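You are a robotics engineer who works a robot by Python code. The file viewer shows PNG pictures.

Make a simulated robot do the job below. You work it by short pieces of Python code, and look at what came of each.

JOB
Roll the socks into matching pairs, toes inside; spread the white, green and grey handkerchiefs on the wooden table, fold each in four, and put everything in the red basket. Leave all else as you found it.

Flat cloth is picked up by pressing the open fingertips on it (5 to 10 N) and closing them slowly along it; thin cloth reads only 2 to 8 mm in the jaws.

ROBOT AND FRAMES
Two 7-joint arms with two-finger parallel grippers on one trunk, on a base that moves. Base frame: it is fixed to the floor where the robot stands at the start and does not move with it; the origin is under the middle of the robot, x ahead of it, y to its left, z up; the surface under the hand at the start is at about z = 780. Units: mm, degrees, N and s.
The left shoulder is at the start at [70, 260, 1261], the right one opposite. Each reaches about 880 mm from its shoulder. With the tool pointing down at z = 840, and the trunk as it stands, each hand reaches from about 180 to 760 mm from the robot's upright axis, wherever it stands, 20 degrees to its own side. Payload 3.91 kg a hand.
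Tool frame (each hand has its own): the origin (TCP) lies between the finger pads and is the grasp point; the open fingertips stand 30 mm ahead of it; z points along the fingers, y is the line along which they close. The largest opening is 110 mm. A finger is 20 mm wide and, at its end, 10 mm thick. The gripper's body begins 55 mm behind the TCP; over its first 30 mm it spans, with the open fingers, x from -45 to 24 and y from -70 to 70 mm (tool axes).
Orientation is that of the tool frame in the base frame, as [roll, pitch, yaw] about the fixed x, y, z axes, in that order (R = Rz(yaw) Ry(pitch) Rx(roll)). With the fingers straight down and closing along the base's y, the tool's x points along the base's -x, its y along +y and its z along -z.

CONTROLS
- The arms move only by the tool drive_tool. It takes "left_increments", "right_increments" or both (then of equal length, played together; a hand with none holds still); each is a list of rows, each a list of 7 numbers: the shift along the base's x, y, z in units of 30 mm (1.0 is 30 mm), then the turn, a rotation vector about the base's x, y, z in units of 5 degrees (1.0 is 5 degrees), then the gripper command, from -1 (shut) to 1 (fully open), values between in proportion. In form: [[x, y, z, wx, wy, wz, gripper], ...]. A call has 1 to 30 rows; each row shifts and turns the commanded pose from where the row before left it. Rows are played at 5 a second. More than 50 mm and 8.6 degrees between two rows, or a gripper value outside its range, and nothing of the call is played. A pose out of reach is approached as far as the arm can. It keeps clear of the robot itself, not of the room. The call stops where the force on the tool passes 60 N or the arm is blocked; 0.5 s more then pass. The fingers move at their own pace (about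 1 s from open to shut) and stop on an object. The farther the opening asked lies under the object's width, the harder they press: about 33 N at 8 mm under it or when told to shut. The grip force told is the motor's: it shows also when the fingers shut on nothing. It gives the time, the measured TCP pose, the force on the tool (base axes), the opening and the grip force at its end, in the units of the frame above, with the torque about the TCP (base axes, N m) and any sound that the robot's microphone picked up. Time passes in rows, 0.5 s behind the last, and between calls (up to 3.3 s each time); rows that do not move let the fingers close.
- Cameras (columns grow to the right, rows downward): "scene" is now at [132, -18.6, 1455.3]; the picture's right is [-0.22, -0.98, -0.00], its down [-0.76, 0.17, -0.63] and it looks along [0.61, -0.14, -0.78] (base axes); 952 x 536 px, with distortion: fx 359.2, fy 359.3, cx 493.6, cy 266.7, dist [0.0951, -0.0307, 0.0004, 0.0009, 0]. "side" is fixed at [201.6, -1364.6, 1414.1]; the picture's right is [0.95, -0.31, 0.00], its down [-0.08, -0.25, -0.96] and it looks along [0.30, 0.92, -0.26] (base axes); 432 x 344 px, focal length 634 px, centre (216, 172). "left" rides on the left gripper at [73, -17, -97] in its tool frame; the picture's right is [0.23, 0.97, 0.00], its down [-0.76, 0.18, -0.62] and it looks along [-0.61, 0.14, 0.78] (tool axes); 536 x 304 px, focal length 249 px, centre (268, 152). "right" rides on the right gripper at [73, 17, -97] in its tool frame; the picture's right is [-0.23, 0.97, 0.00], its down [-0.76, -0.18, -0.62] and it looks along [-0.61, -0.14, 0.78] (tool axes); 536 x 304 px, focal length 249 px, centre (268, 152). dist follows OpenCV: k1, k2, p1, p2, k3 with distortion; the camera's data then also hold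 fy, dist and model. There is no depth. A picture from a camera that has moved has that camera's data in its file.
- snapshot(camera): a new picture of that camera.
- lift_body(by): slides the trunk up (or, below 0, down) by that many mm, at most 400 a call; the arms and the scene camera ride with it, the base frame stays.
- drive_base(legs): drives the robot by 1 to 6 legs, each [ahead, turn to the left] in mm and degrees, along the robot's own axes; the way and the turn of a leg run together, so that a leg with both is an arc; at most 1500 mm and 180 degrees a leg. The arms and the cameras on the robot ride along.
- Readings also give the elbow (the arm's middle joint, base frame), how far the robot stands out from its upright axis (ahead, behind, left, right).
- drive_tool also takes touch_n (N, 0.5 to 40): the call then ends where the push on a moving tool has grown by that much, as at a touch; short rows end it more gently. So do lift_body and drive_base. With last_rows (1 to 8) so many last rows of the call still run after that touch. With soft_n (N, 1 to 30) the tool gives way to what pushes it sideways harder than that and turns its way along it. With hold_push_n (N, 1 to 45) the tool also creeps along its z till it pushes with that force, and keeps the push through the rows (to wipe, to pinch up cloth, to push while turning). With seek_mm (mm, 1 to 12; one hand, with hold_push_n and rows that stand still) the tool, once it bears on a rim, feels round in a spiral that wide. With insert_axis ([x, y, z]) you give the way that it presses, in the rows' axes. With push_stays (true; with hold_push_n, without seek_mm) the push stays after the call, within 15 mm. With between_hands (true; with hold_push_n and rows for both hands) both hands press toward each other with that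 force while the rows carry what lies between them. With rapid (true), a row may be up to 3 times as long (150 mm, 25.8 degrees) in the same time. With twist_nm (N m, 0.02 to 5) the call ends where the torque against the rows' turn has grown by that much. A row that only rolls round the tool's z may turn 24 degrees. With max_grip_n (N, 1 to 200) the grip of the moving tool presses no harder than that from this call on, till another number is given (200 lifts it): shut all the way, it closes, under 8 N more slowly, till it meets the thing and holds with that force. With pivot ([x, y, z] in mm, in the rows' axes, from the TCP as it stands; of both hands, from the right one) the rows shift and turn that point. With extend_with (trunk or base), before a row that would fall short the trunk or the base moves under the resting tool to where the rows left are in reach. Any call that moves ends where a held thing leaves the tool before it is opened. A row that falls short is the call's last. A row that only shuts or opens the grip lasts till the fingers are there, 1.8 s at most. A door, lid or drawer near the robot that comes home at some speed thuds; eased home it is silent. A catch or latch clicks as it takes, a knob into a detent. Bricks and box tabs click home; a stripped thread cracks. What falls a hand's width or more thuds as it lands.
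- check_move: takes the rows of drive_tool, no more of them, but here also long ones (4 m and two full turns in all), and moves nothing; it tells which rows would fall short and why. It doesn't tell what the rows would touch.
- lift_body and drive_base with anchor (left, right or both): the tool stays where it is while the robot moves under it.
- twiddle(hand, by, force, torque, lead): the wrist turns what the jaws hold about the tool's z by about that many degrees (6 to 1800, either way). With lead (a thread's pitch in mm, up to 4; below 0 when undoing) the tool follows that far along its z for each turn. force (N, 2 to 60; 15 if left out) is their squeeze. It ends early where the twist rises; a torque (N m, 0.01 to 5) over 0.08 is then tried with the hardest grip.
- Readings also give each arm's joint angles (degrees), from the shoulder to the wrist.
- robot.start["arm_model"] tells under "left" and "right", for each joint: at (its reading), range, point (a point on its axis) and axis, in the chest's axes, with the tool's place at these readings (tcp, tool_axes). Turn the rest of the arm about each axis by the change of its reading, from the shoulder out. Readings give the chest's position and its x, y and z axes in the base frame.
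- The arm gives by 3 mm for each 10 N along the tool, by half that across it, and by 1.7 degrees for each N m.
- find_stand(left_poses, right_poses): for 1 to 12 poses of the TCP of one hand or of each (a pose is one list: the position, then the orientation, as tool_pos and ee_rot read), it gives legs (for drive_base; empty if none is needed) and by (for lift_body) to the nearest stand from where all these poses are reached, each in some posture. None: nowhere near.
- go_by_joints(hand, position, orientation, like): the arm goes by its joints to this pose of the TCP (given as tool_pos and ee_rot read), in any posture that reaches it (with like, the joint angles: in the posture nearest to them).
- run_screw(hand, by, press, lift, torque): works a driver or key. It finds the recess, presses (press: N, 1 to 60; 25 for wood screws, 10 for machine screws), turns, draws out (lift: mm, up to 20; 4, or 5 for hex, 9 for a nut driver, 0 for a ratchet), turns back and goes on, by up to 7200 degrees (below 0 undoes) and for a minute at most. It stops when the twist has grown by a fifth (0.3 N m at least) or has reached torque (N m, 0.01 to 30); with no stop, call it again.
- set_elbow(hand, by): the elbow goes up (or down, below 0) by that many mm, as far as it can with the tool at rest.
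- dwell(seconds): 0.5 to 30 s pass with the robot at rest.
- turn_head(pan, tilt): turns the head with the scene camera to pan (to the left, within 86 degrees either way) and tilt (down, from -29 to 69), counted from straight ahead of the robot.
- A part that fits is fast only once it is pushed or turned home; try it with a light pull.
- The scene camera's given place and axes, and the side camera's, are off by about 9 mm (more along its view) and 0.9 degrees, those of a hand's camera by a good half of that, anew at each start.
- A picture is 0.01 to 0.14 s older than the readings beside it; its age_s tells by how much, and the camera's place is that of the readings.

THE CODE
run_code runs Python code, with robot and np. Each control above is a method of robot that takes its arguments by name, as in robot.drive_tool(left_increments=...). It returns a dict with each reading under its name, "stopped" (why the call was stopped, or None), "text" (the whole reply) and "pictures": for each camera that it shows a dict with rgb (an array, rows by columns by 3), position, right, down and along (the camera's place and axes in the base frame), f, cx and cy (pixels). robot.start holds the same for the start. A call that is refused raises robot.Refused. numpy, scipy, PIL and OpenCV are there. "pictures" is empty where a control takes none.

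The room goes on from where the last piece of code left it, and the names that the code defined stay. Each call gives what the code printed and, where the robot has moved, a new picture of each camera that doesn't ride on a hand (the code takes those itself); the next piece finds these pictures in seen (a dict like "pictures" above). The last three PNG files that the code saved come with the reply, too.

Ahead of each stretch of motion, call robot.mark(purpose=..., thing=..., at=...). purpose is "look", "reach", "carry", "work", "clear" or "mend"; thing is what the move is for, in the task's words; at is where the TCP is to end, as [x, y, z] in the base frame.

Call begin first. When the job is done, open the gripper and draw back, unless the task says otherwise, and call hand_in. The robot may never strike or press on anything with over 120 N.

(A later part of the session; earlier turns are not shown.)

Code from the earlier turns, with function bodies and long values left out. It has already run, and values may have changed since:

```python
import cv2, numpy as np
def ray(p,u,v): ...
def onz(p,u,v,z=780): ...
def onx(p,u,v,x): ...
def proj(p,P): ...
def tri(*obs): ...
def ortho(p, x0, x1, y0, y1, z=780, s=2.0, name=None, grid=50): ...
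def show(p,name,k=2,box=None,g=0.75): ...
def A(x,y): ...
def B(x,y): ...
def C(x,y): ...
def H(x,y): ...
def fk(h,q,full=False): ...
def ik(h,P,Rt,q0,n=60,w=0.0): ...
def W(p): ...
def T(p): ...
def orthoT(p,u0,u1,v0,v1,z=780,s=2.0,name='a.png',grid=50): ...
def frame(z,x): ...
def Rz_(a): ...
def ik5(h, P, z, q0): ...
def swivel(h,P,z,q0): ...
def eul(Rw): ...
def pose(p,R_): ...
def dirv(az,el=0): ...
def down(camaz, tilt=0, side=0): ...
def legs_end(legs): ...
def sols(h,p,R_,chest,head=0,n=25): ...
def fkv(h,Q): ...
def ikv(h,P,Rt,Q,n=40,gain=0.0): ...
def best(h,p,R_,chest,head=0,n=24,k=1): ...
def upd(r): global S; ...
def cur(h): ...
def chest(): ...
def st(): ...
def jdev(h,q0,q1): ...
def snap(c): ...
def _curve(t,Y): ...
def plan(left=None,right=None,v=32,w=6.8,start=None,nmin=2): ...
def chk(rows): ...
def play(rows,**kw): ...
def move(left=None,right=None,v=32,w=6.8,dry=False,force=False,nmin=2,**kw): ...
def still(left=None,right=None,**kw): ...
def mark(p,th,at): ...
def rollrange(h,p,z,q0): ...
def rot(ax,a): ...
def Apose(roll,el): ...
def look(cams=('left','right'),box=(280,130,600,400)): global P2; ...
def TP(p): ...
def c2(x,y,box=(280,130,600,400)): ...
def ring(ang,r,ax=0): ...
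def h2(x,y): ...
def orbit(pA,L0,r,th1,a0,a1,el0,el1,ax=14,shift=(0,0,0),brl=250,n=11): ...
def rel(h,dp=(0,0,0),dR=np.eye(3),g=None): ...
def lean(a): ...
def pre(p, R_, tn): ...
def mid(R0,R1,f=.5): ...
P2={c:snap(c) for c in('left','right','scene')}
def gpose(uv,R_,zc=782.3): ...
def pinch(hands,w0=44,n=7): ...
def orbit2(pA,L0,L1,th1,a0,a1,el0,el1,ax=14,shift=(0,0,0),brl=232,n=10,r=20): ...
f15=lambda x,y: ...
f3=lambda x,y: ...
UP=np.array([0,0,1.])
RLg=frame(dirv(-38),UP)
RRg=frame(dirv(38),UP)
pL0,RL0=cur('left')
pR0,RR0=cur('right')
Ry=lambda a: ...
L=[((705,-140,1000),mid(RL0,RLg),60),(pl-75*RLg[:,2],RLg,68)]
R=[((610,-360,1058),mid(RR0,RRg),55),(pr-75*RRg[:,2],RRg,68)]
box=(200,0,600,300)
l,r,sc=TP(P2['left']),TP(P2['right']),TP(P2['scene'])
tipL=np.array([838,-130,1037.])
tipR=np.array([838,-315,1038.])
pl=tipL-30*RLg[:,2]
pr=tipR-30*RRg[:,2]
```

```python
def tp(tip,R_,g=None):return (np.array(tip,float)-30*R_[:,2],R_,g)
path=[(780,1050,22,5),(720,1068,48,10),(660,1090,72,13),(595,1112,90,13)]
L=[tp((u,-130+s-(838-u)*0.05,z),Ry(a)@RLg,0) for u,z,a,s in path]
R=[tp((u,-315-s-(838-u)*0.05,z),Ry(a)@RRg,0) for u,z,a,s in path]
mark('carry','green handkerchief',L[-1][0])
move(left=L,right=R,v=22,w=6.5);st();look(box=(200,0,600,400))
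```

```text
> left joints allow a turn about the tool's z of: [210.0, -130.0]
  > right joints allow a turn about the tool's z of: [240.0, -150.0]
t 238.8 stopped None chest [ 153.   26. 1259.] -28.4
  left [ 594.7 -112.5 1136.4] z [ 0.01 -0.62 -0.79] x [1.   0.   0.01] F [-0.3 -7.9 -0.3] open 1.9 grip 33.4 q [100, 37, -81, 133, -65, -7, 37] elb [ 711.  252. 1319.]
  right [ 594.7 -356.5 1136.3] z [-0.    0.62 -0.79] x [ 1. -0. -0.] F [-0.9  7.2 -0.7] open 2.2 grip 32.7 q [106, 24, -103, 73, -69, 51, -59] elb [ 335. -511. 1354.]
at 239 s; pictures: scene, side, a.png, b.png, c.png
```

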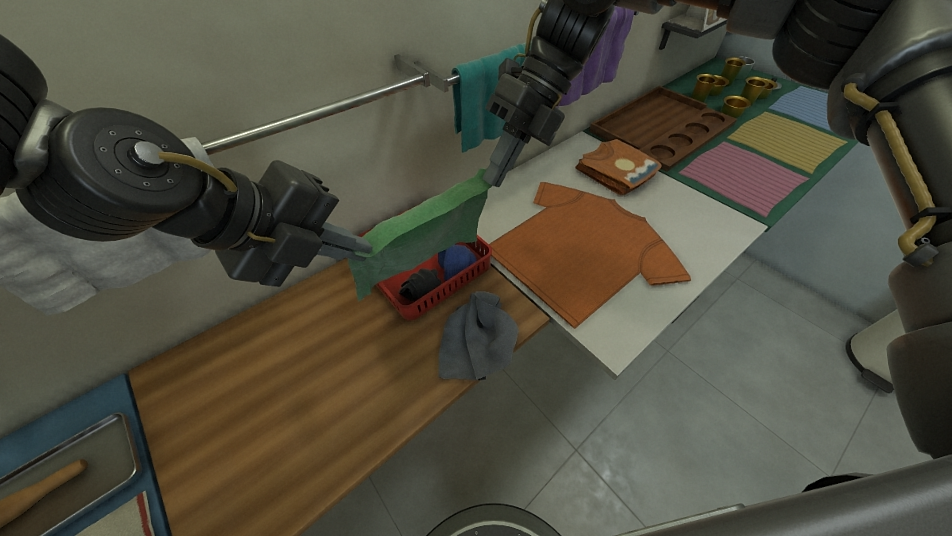

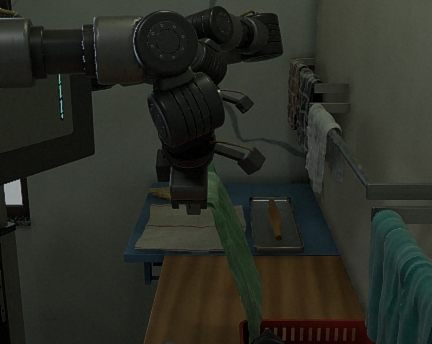

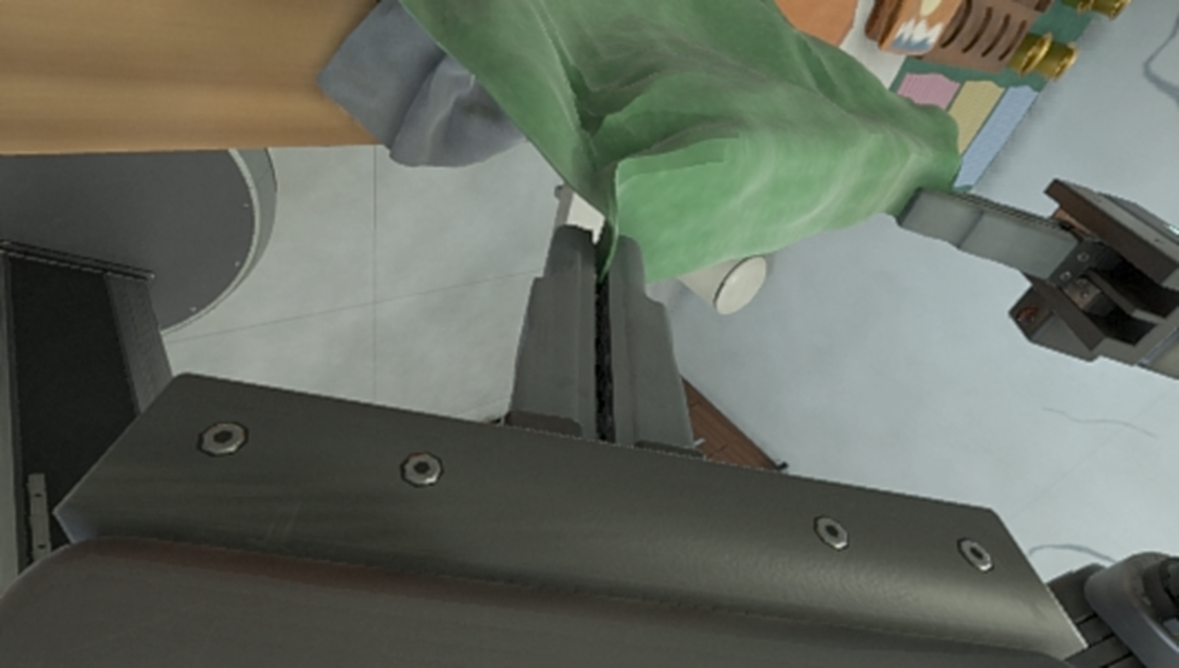

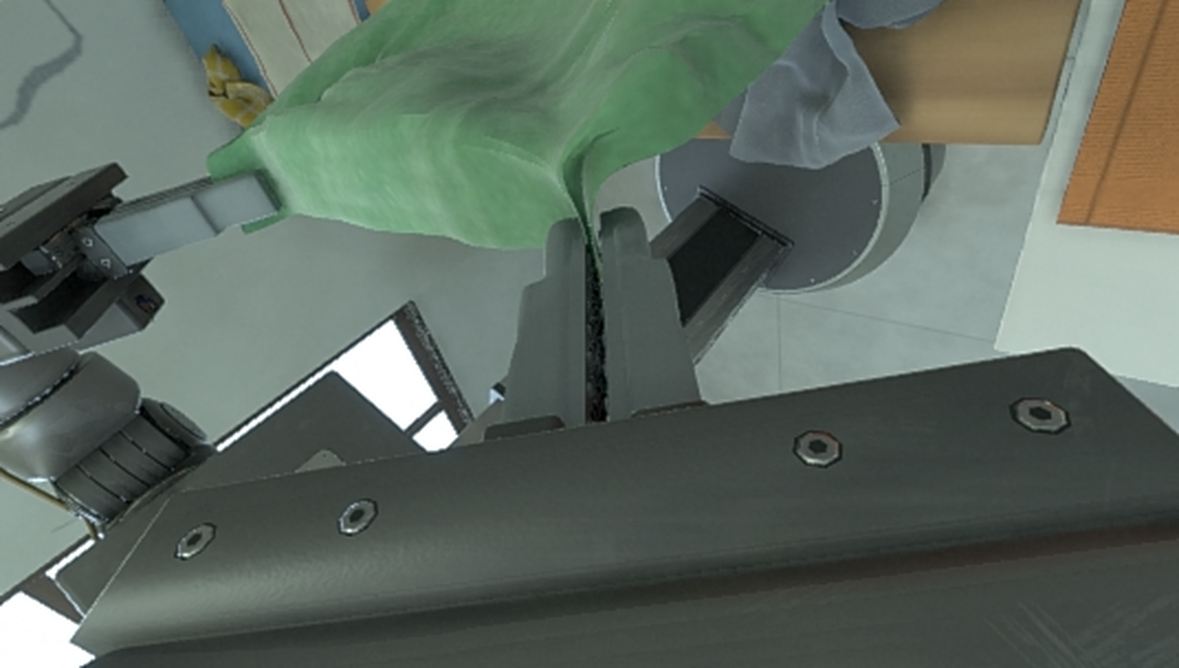

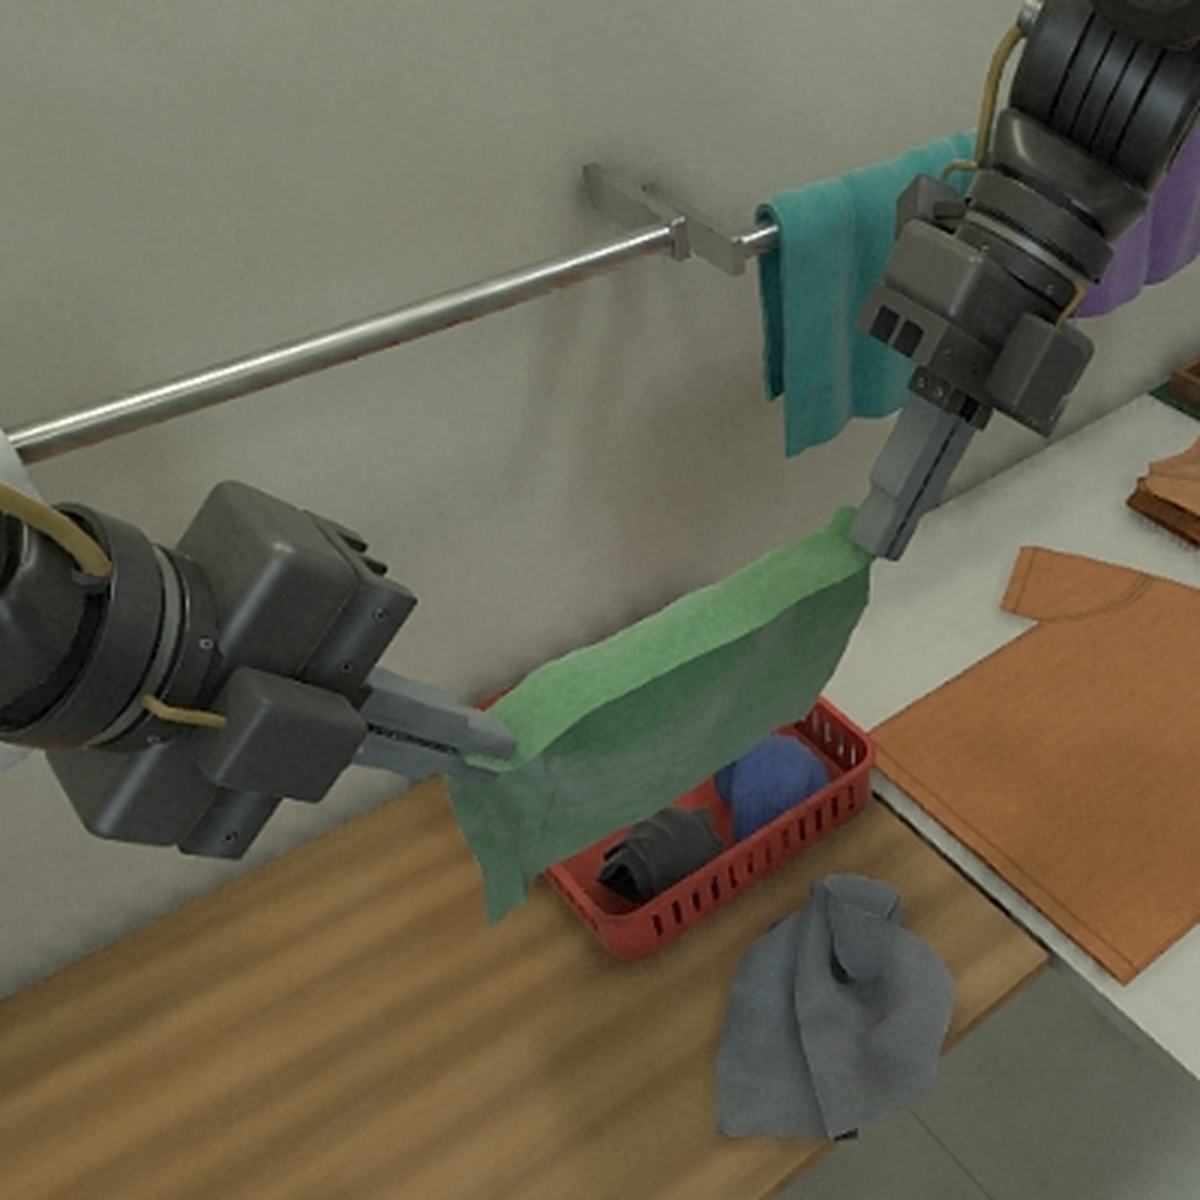

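```python
def side(h,t,a=90):  # hand pointing inward and down, t deg from the vertical, camera to the wall
    return Ry(a)@frame(dirv(-t if h=='left' else t),UP)
chs=chest()[0];tn=-chest()[1]
VC=55;hw=100.5
fl=tp((660,VC+hw,1085),side('left',42));fr=tp((660,VC-hw,1085),side('right',42))
a=pre(fl[0],fl[1],tn);b=pre(fr[0],fr[1],tn)
pL0,RL0=cur('left');pR0,RR0=cur('right')
print(a[0].round(),b[0].round(),np.linalg.norm((pL0+30*RL0[:,2])-(pR0+30*RR0[:,2])))
rows,tr=move(left=[(*a,0)],right=[(*b,0)],dry=True,v=22)
print([round(np.linalg.norm((p+30*r_[:,2])-(q+30*s[:,2]))) for p,r_,q,s in zip(tr['left'][0],tr['left'][1],tr['right'][0],tr['right'][1])])
mark('carry','green handkerchief',fl[0])
play(rows);st()
upd(robot.drive_base(legs=[[0,float(tn)]]));st()
upd(robot.turn_head(pan=-19.8+19.8,tilt=51.3))
look(cams=('side','right'),box=(300,60,700,400))
```

```text
[ 670.  -84. 1107.] [ 556. -296. 1107.] 206.94309471184883
rows 5 every row is in reach
[207, 202, 198, 196, 198, 201]
  > left joints allow a turn about the tool's z of: [160.0, -190.0]
  > right joints allow a turn about the tool's z of: [190.0, -160.0]
t 243.7 stopped None chest [ 152.   26. 1259.] -28.4
  left [ 670.   -82.  1106.7] z [-0.32 -0.59 -0.74] x [ 0.88 -0.48 -0.01] F [-0.9 -1.8  0.4] open 1.9 grip 32.4 q [91, 46, -81, 110, -59, 21, -18] elb [ 707.  309. 1270.]
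  right [ 555.9 -297.7 1106. ] z [ 0.32  0.59 -0.75] x [ 0.88 -0.48 -0.  ] F [ 0.2  1.1 -0.5] open 2.2 grip 33.0 q [92, 39, -82, 109, -57, 16, -12] elb [ 266. -573. 1273.]
t 246.0 stopped None chest [ 152.   27. 1259.] 0.2
  left [ 658.6  178.9 1106.4] z [-0.   -0.67 -0.74] x [ 1.    0.   -0.01] F [ 0.2 -2.1  0.3] open 1.9 grip 33.0 q [91, 46, -81, 110, -59, 21, -18] elb [ 504.  539. 1270.]
  right [ 661.6  -65.  1106.5] z [-0.    0.67 -0.75] x [ 1.  0. -0.] F [-0.3  1.1 -0.8] open 2.2 grip 33.1 q [92, 39, -82, 109, -57, 16, -12] elb [ 538. -446. 1273.]
at 247 s; pictures: scene, side, a.png, b.png, c.png
```

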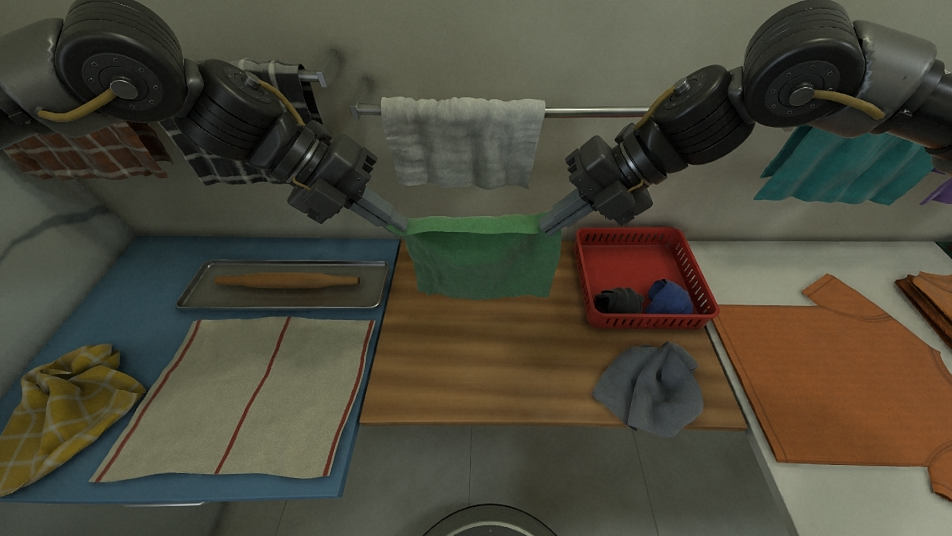

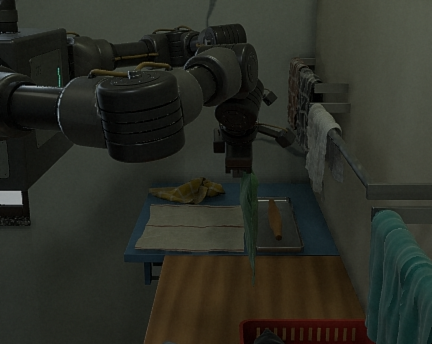

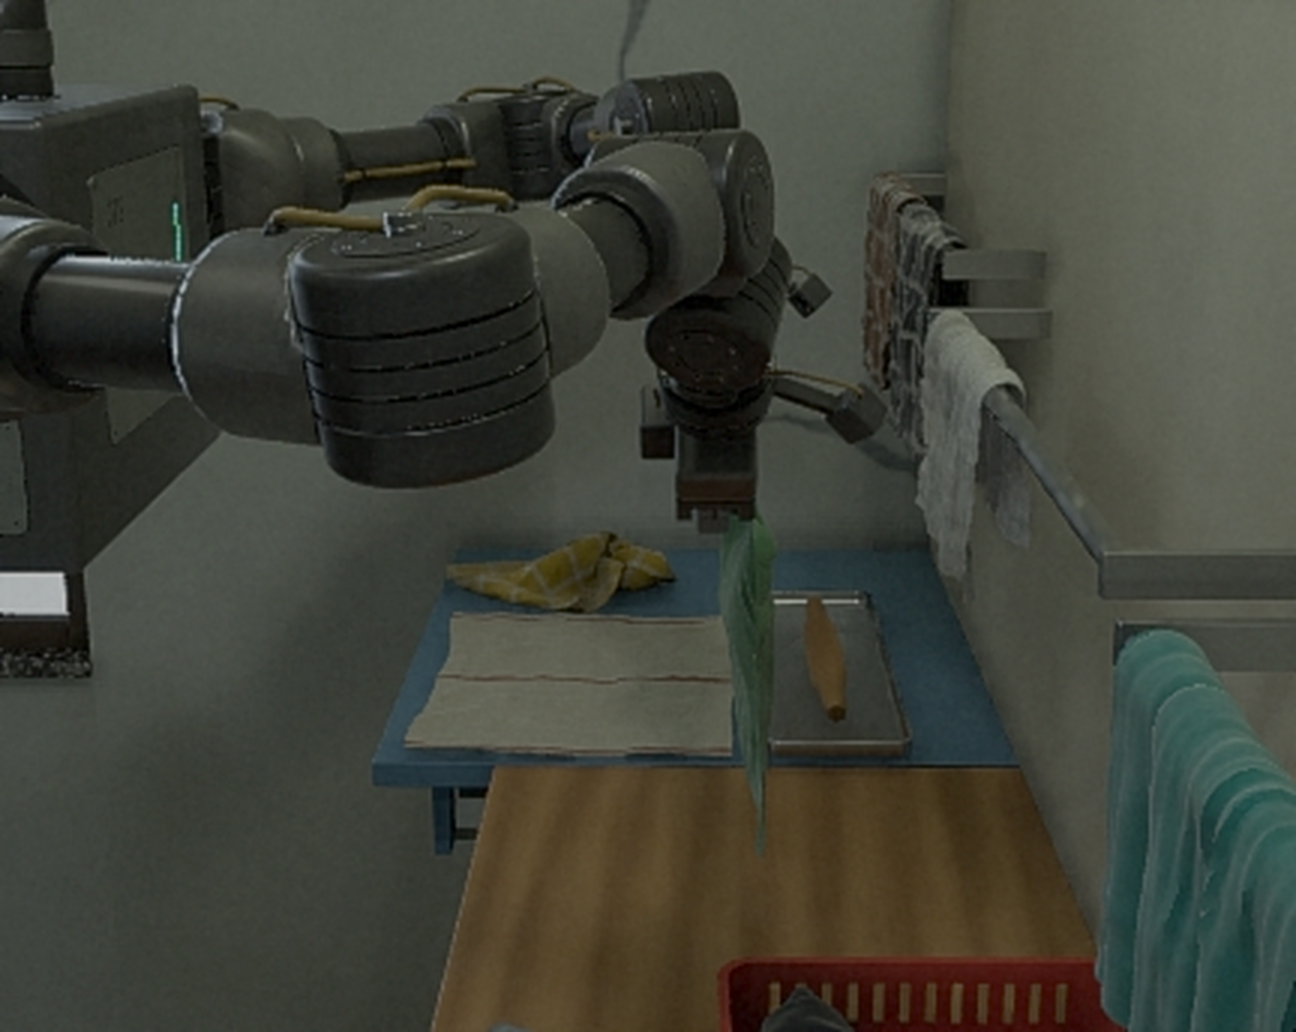

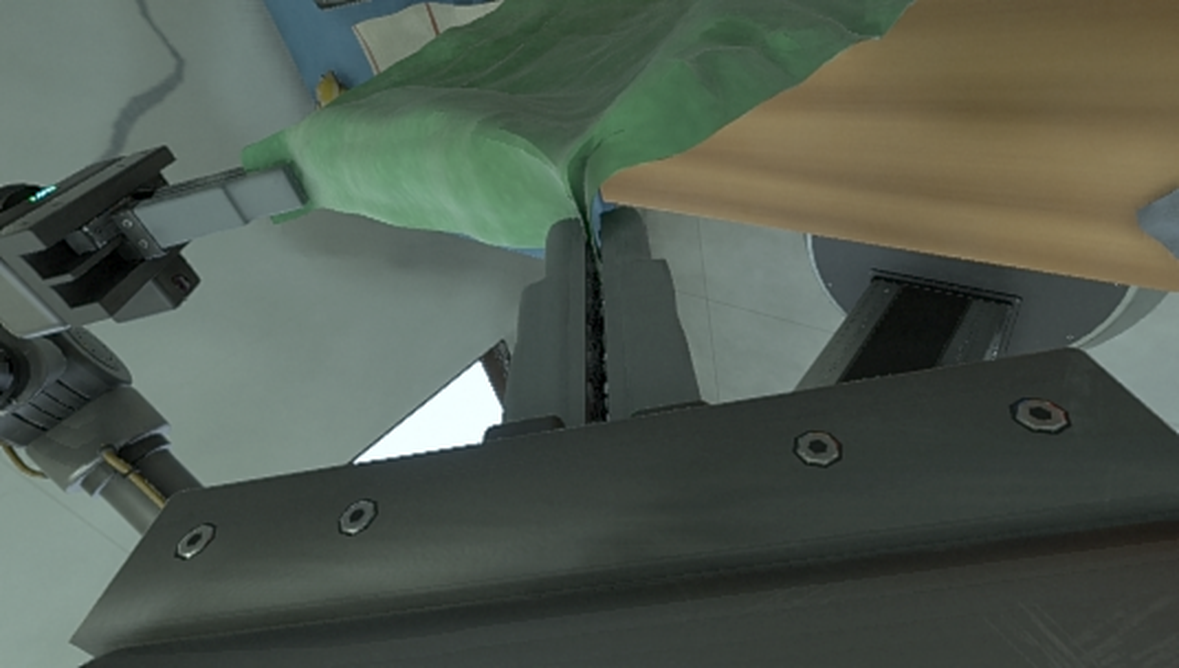

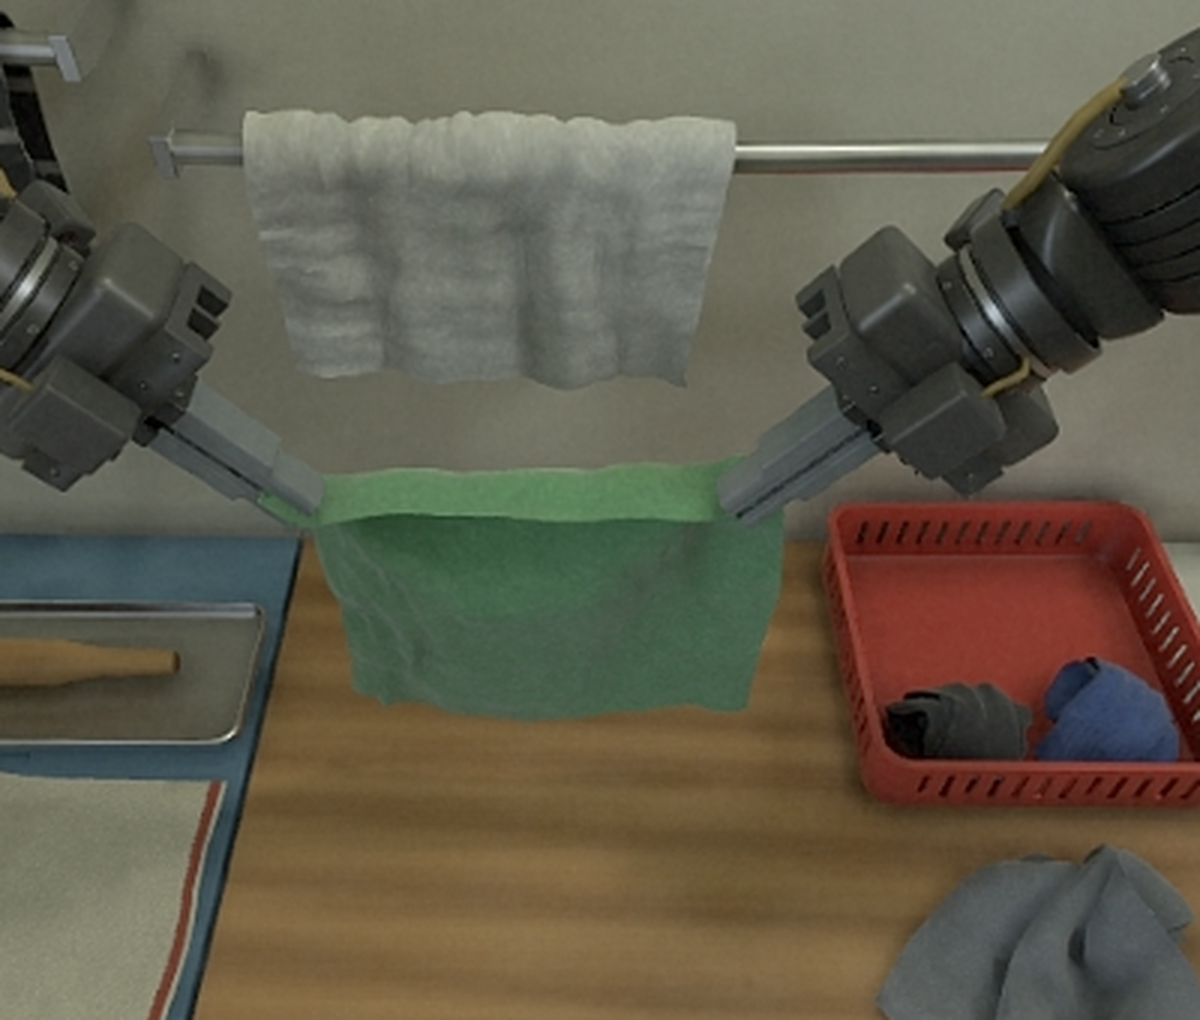

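```python
box=(300,60,700,400)
sc,sd=TP(P2['scene']),TP(P2['side'])
print(tri((sc,*c2(748,708,box)),(sd,*f3(760,855))),onx(sc,*c2(355,690,box),680),onx(sc,*c2(748,708,box),680))
# check of the scene camera on the fingertips
for h,xy in(('left',(318,505)),('right',(728,503))):
    p,R_=cur(h);t_=p+30*R_[:,2];print(h,t_.round(),onz(sc,*c2(*xy,box),t_[2]).round())
```

```text
(array([688.35776778, -79.41306459, 870.95203852]), [5.3, 5.3]) [680.         171.39682345 892.91692424] [680.         -79.50736416 874.0160312 ]
left [ 659.  158. 1084.] [ 654.  154. 1084.]
right [ 662.  -46. 1084.] [ 656.  -43. 1084.]
at 247 s; pictures: none, as the robot has not moved
```

```python
VC=56
path=[(712,1046,43),(737,1016,44),(730,990,44),(690,942,43),(620,876,42),(558,826,42),(513,798,42)]
L=[tp((u,VC+hw,z),side('left',t),0) for u,z,t in path];R=[tp((u,VC-hw,z),side('right',t),0) for u,z,t in path]
mark('work','green handkerchief',L[-1][0])
move(left=L,right=R,v=20);st();look(box=(330,180,680,460))
```

```text
> left joints allow a turn about the tool's z of: [130.0, -220.0]
  > right joints allow a turn about the tool's z of: [210.0, -140.0]
t 252.2 stopped None chest [ 153.   26. 1260.] 0.2
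  left [512.8 176.6 820.3] z [ 0.   -0.67 -0.74] x [1. 0. 0.] F [ 0.2 -0.5  0.7] open 1.9 grip 32.7 q [54, 51, -95, 116, -32, -8, -44] elb [ 432.  559. 1102.]
  right [512.6 -64.3 820.4] z [-0.    0.67 -0.74] x [ 1. -0. -0.] F [-0.2 -0.3 -0.6] open 2.2 grip 33.4 q [55, 42, -97, 116, -32, -15, -38] elb [ 469. -465. 1084.]
at 252 s; pictures: scene, side, a.png, b.png, c.png
```

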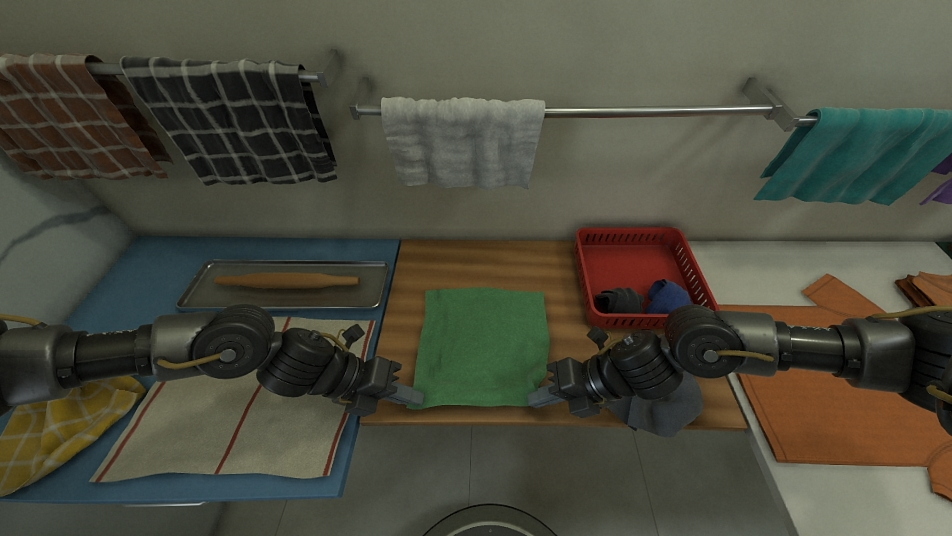

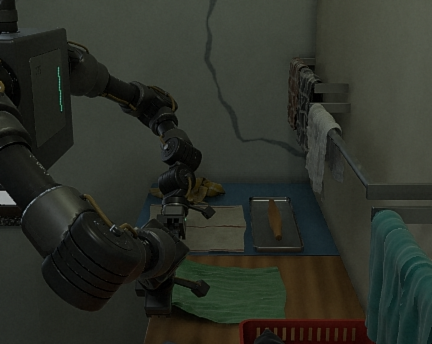

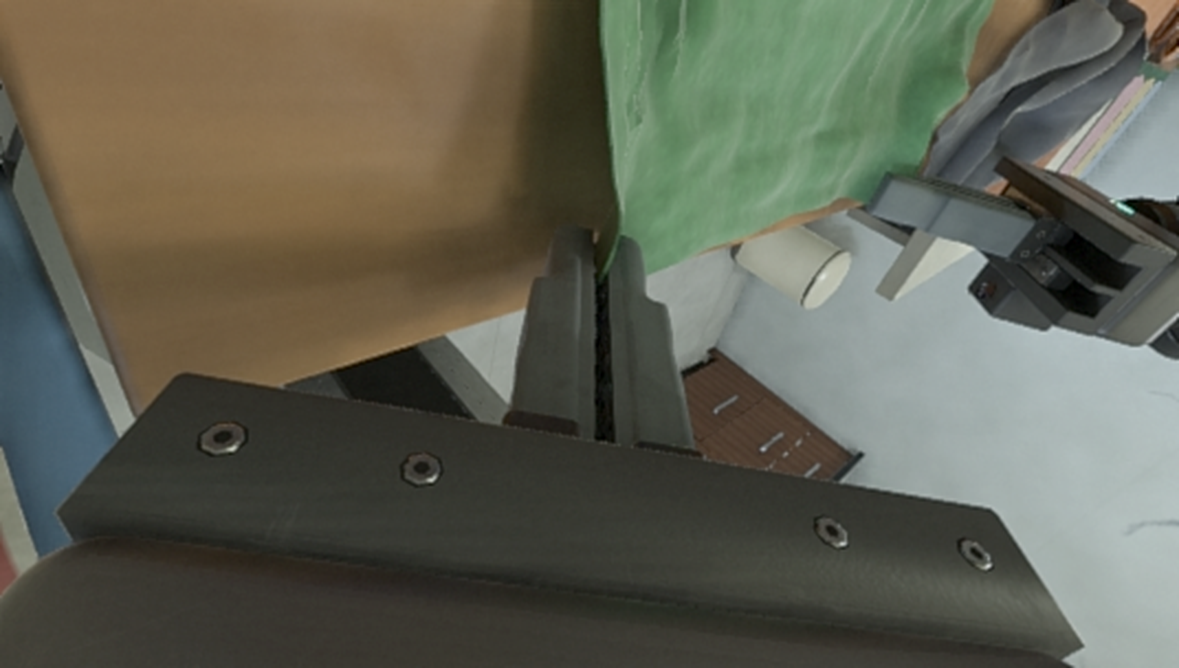

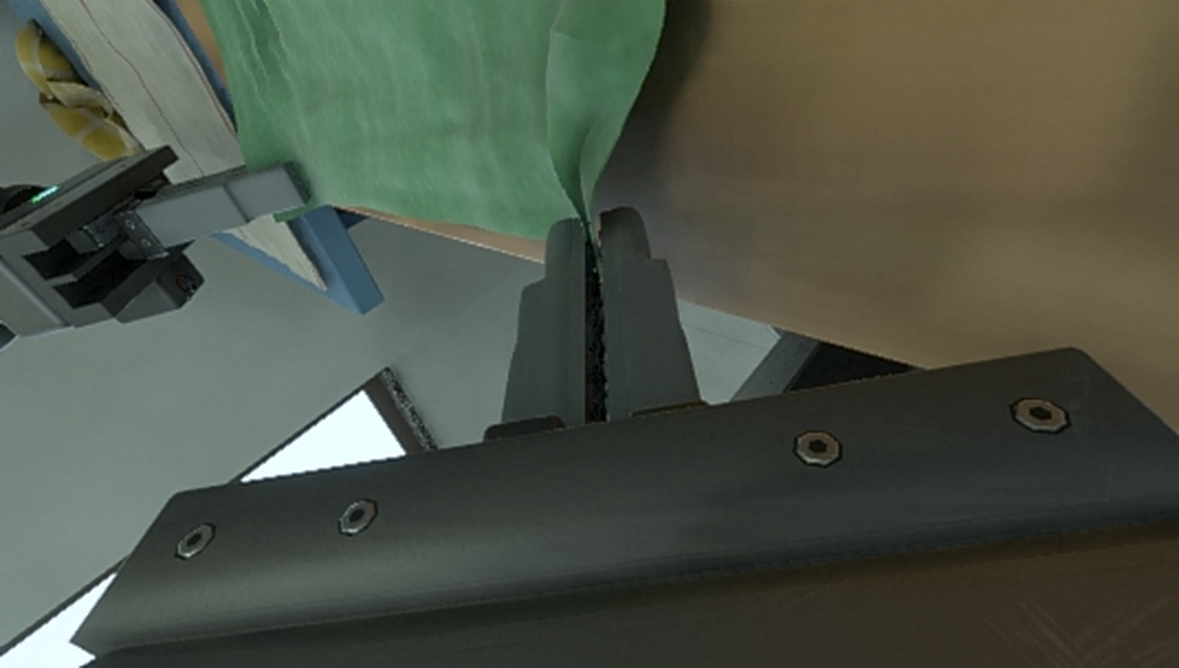

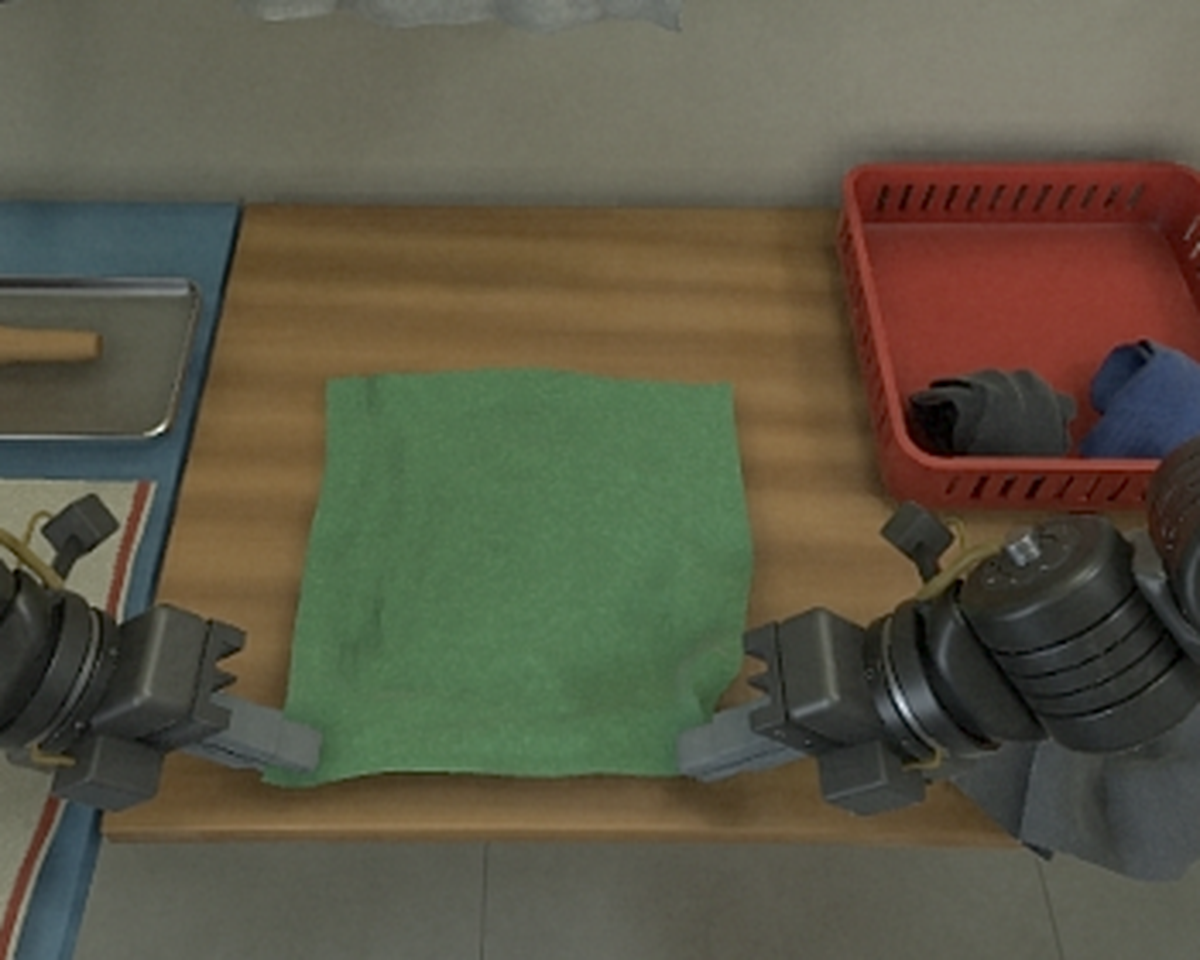

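```python
pL0,RL0=cur('left');pR0,RR0=cur('right')
mark('clear','green handkerchief',pL0+[0,35,15])
still(left=[12,20],right=[12,20])
RL1=down(90,8);RR1=down(-90,8)
ch,hd=chest()
print(best('left',(625,160,812),RL1,ch,hd),best('right',(625,-55,812),RR1,ch,hd))
L=[(pL0+[0,30,10],RL0,22),(pL0+[25,45,45],mid(RL0,RL1,.25),32),((622,170,885),RL1,40)]
R=[(pR0+[0,-30,12],RR0,22),(pR0+[25,-42,50],mid(RR0,RR1,.25),32),((622,-68,885),RR1,40)]
rows,tr=move(left=L,right=R,dry=True)
n=5
play({k:v[:n] for k,v in rows.items()}) if False else None
mark('reach','green handkerchief',(622,160,812))
move(left=L,right=R,v=28);st();look(box=(330,180,680,460))
```

```text
> left joints allow a turn about the tool's z of: [130.0, -220.0]
  > right joints allow a turn about the tool's z of: [210.0, -140.0]
(28, [80, 21, -114, 97, -55, -10, 73]) (28, [80, 14, -114, 94, -56, -10, 78])
rows 15 every row is in reach
  > left joints allow a turn about the tool's z of: [260.0, -90.0]
  > right joints allow a turn about the tool's z of: [90.0, -260.0]
t 261.9 stopped None chest [ 153.   26. 1259.] 0.2
  left [621.8 170.1 885.5] z [-0.   -0.14 -0.99] x [ 0.    0.99 -0.14] F [-0.1  0.1  0.2] open 38.8 grip 0.1 q [81, 27, -100, 106, -71, -10, 77] elb [ 568.  430. 1198.]
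  right [622.1 -68.  885.4] z [ 0.    0.14 -0.99] x [ 0.01 -0.99 -0.14] F [-0.  -0.2 -0.1] open 41.2 grip 0.0 q [81, 20, -100, 103, -71, -10, 81] elb [ 585. -331. 1196.]
at 262 s; pictures: scene, side, a.png, b.png, c.png
```

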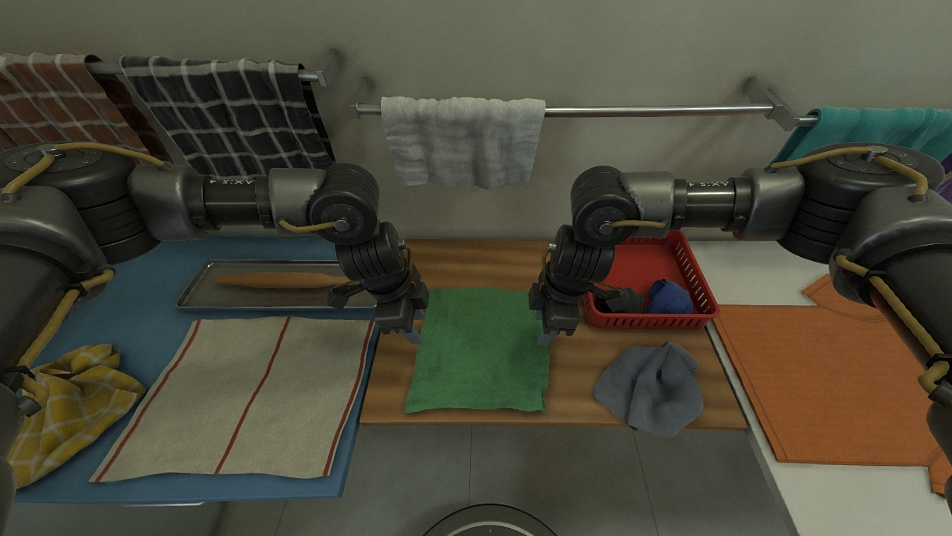

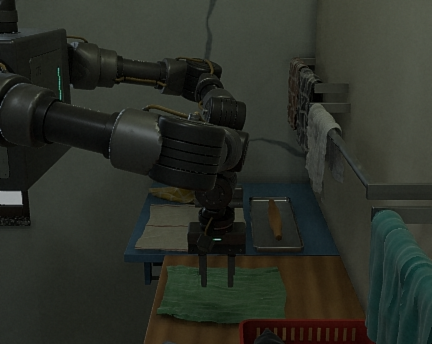

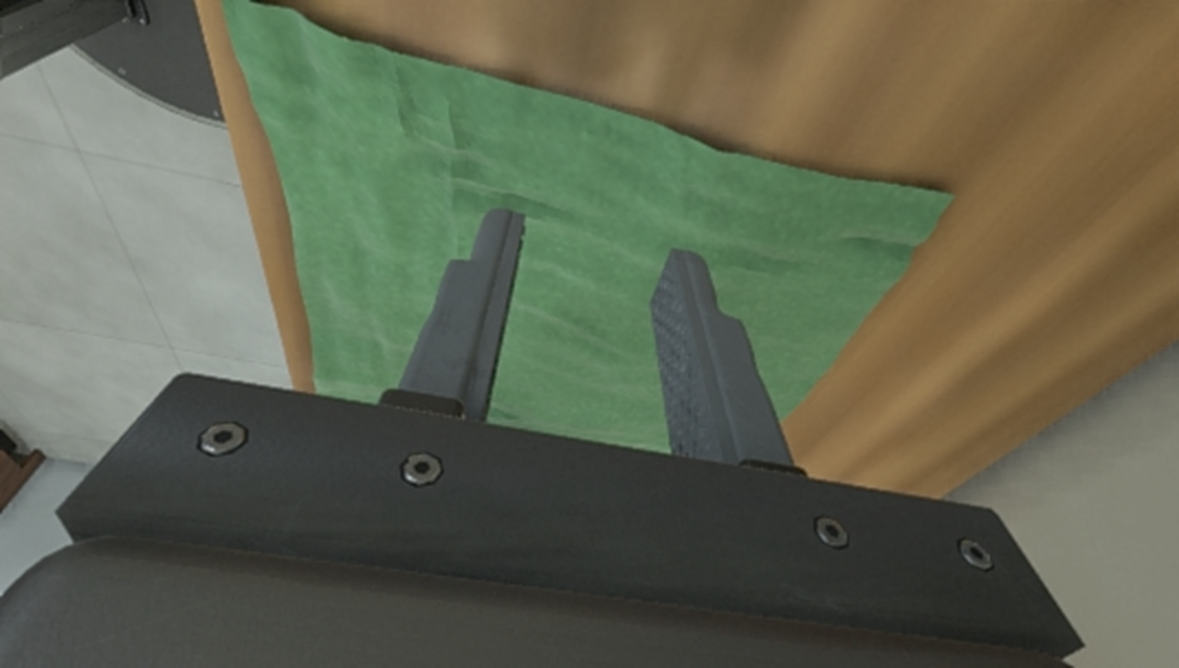

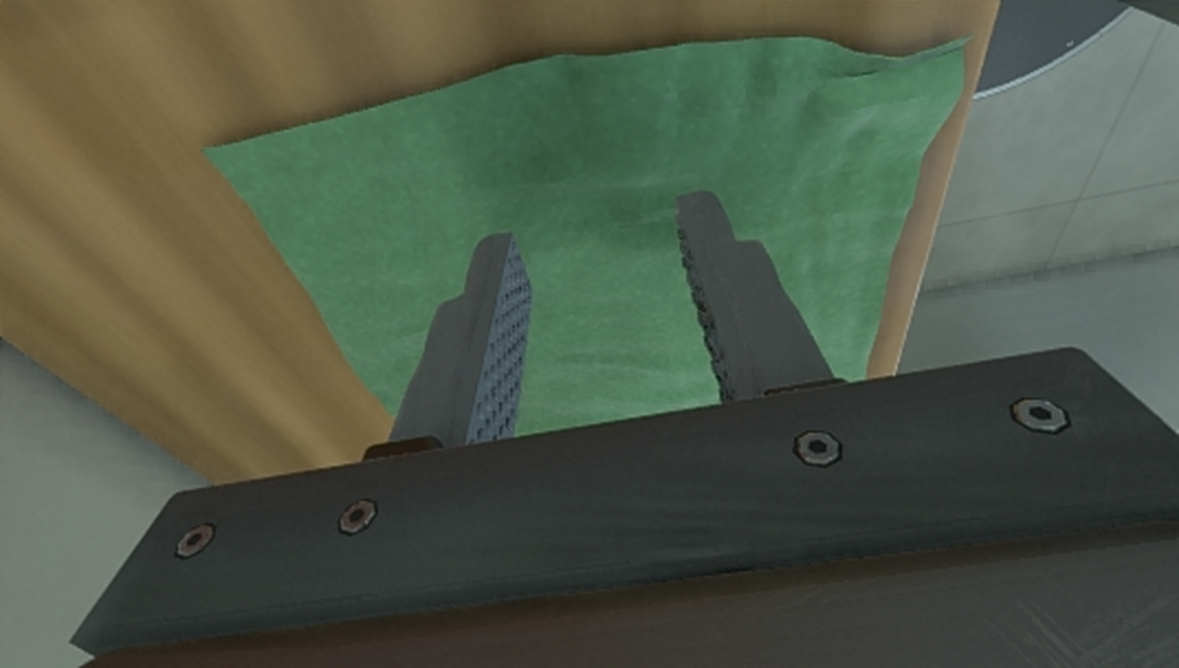

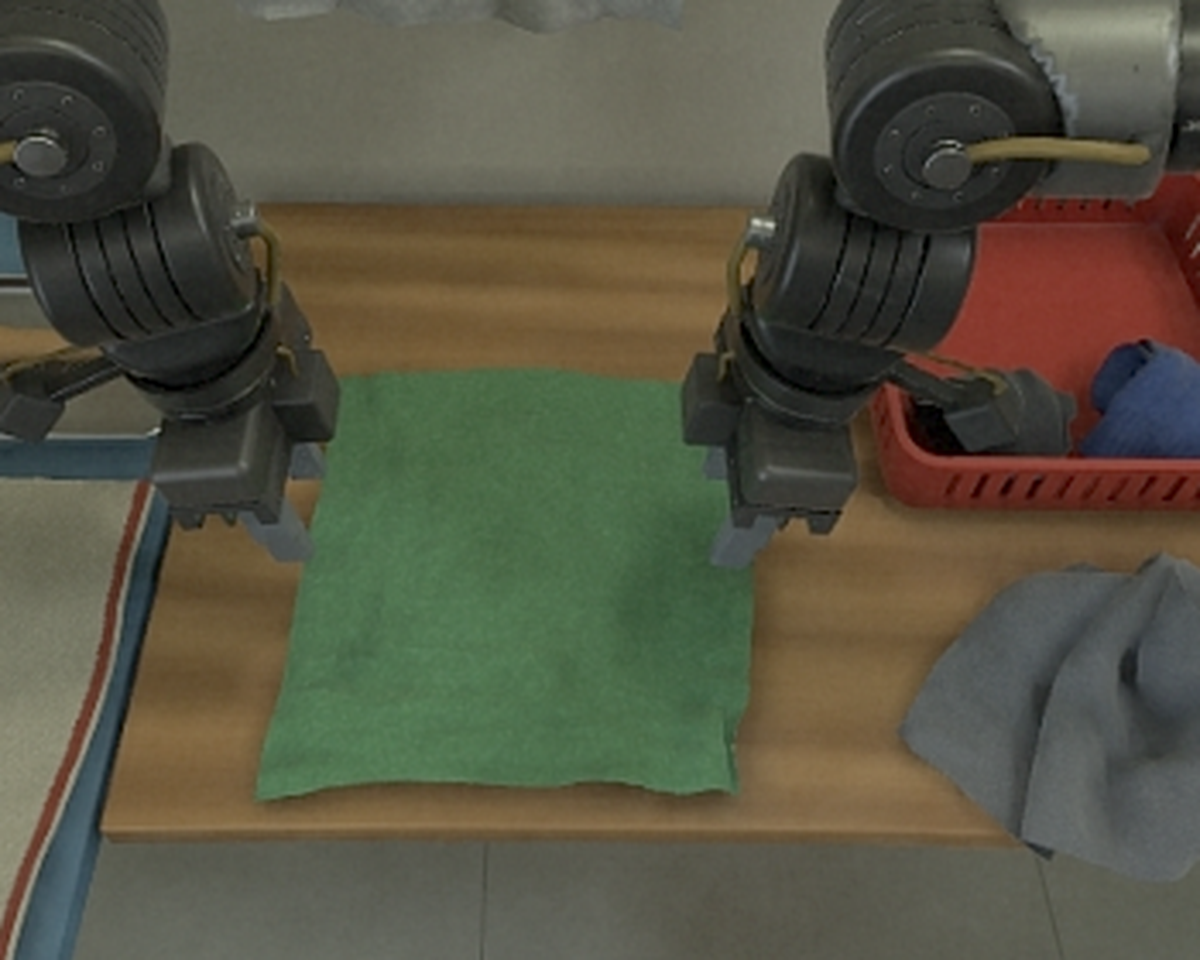

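```python
l,r,sc=TP(P2['left']),TP(P2['right']),TP(P2['scene']);box=(330,180,680,460)
print('left far',onz(l,*h2(955,194),784),'near',onz(l,*h2(224,-8),784),'mid',onz(l,*h2(620,112),784))
print('right far',onz(r,*h2(205,150),784),'near',onz(r,*h2(969,38),787),'mid',onz(r,*h2(560,55),784))
for xy in((328,380),(733,385),(257,800),(736,795)):print(onz(sc,*c2(*xy,box),784))
orthoT(P2['left'],460,800,-120,220,784,2.5,'a.png');orthoT(P2['right'],460,800,-120,220,784,2.5,'b.png');orthoT(P2['scene'],460,800,-120,220,784,2.5,'c.png')
```

```text
left far [761.34302908 173.14879573 784.        ] near [500.32280226 180.51955681 784.        ] mid [628.11532205 173.36377118 784.        ]
right far [755.50784535 -88.06191321 784.        ] near [493.80386815 -66.16750506 787.        ] mid [622.43040568 -90.05232767 784.        ]
[753.80067619 182.78754379 784.        ]
[750.78060783 -84.20570474 784.        ]
[489.84976468 185.47553087 784.        ]
[492.63414434 -63.10708038 784.        ]
at 262 s; pictures: a.png, b.png, c.png
```

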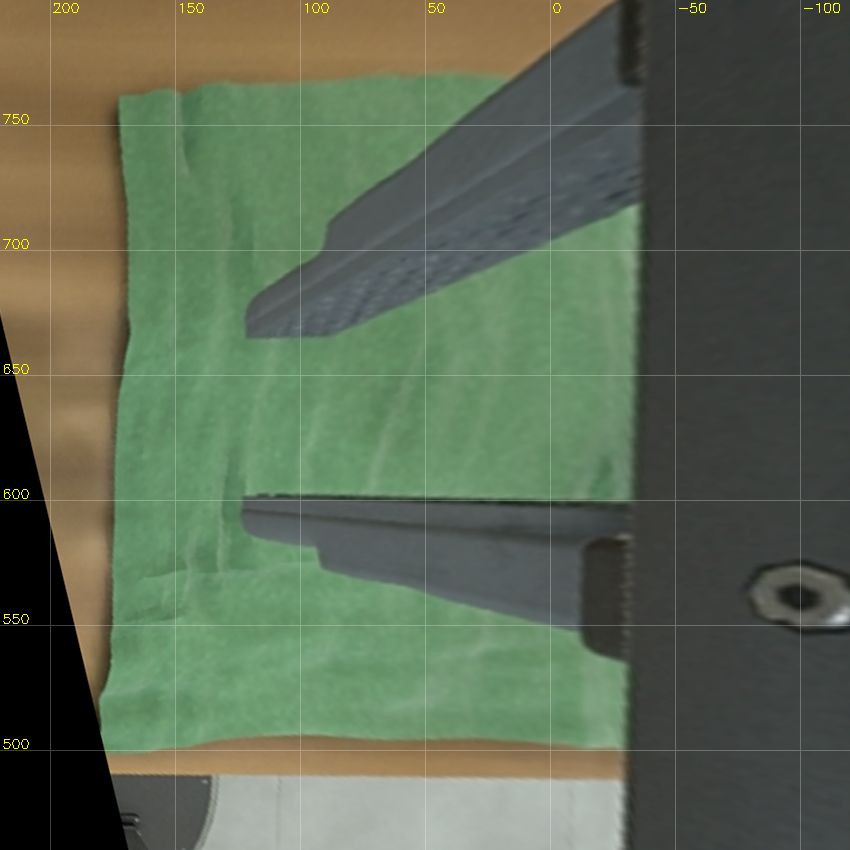

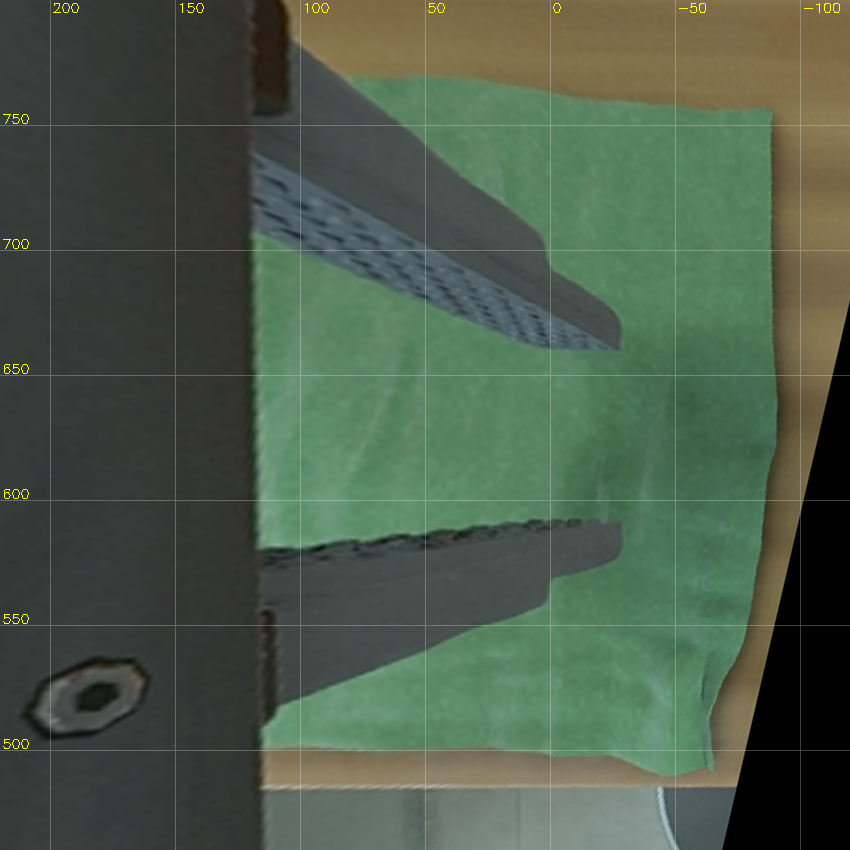

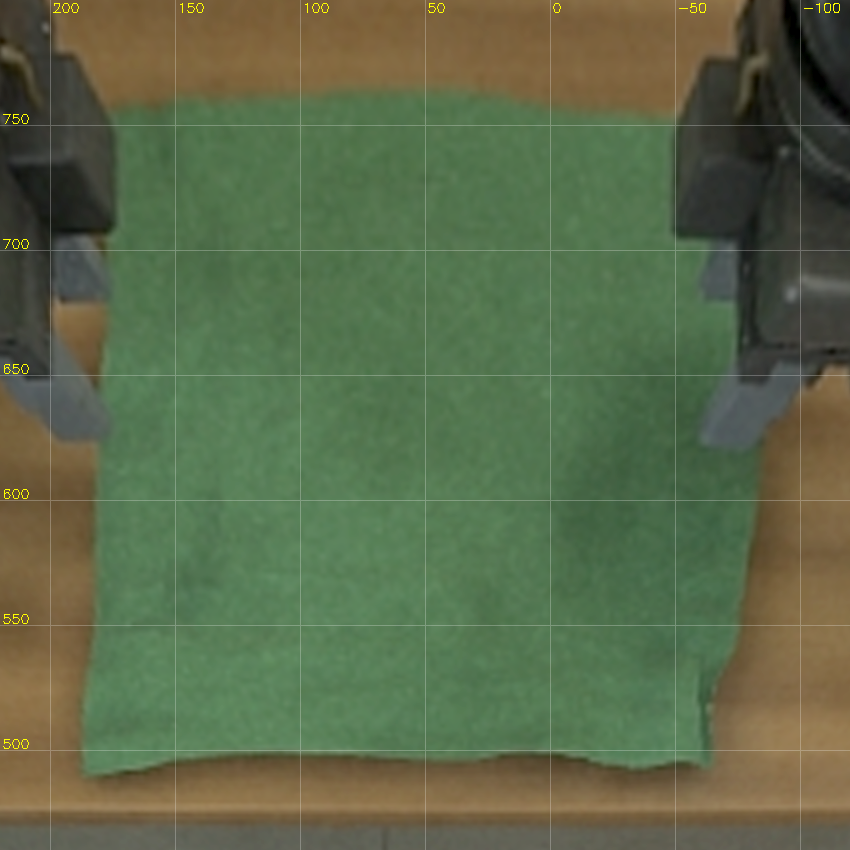

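```python
show(snap('right'),'a.png',8,(340,0,470,80));show(snap('side'),'b.png',9,(145,255,295,335));show(snap('scene'),'c.png',14,(505,365,575,425))
```

```text
at 262 s; pictures: a.png, b.png, c.png
```

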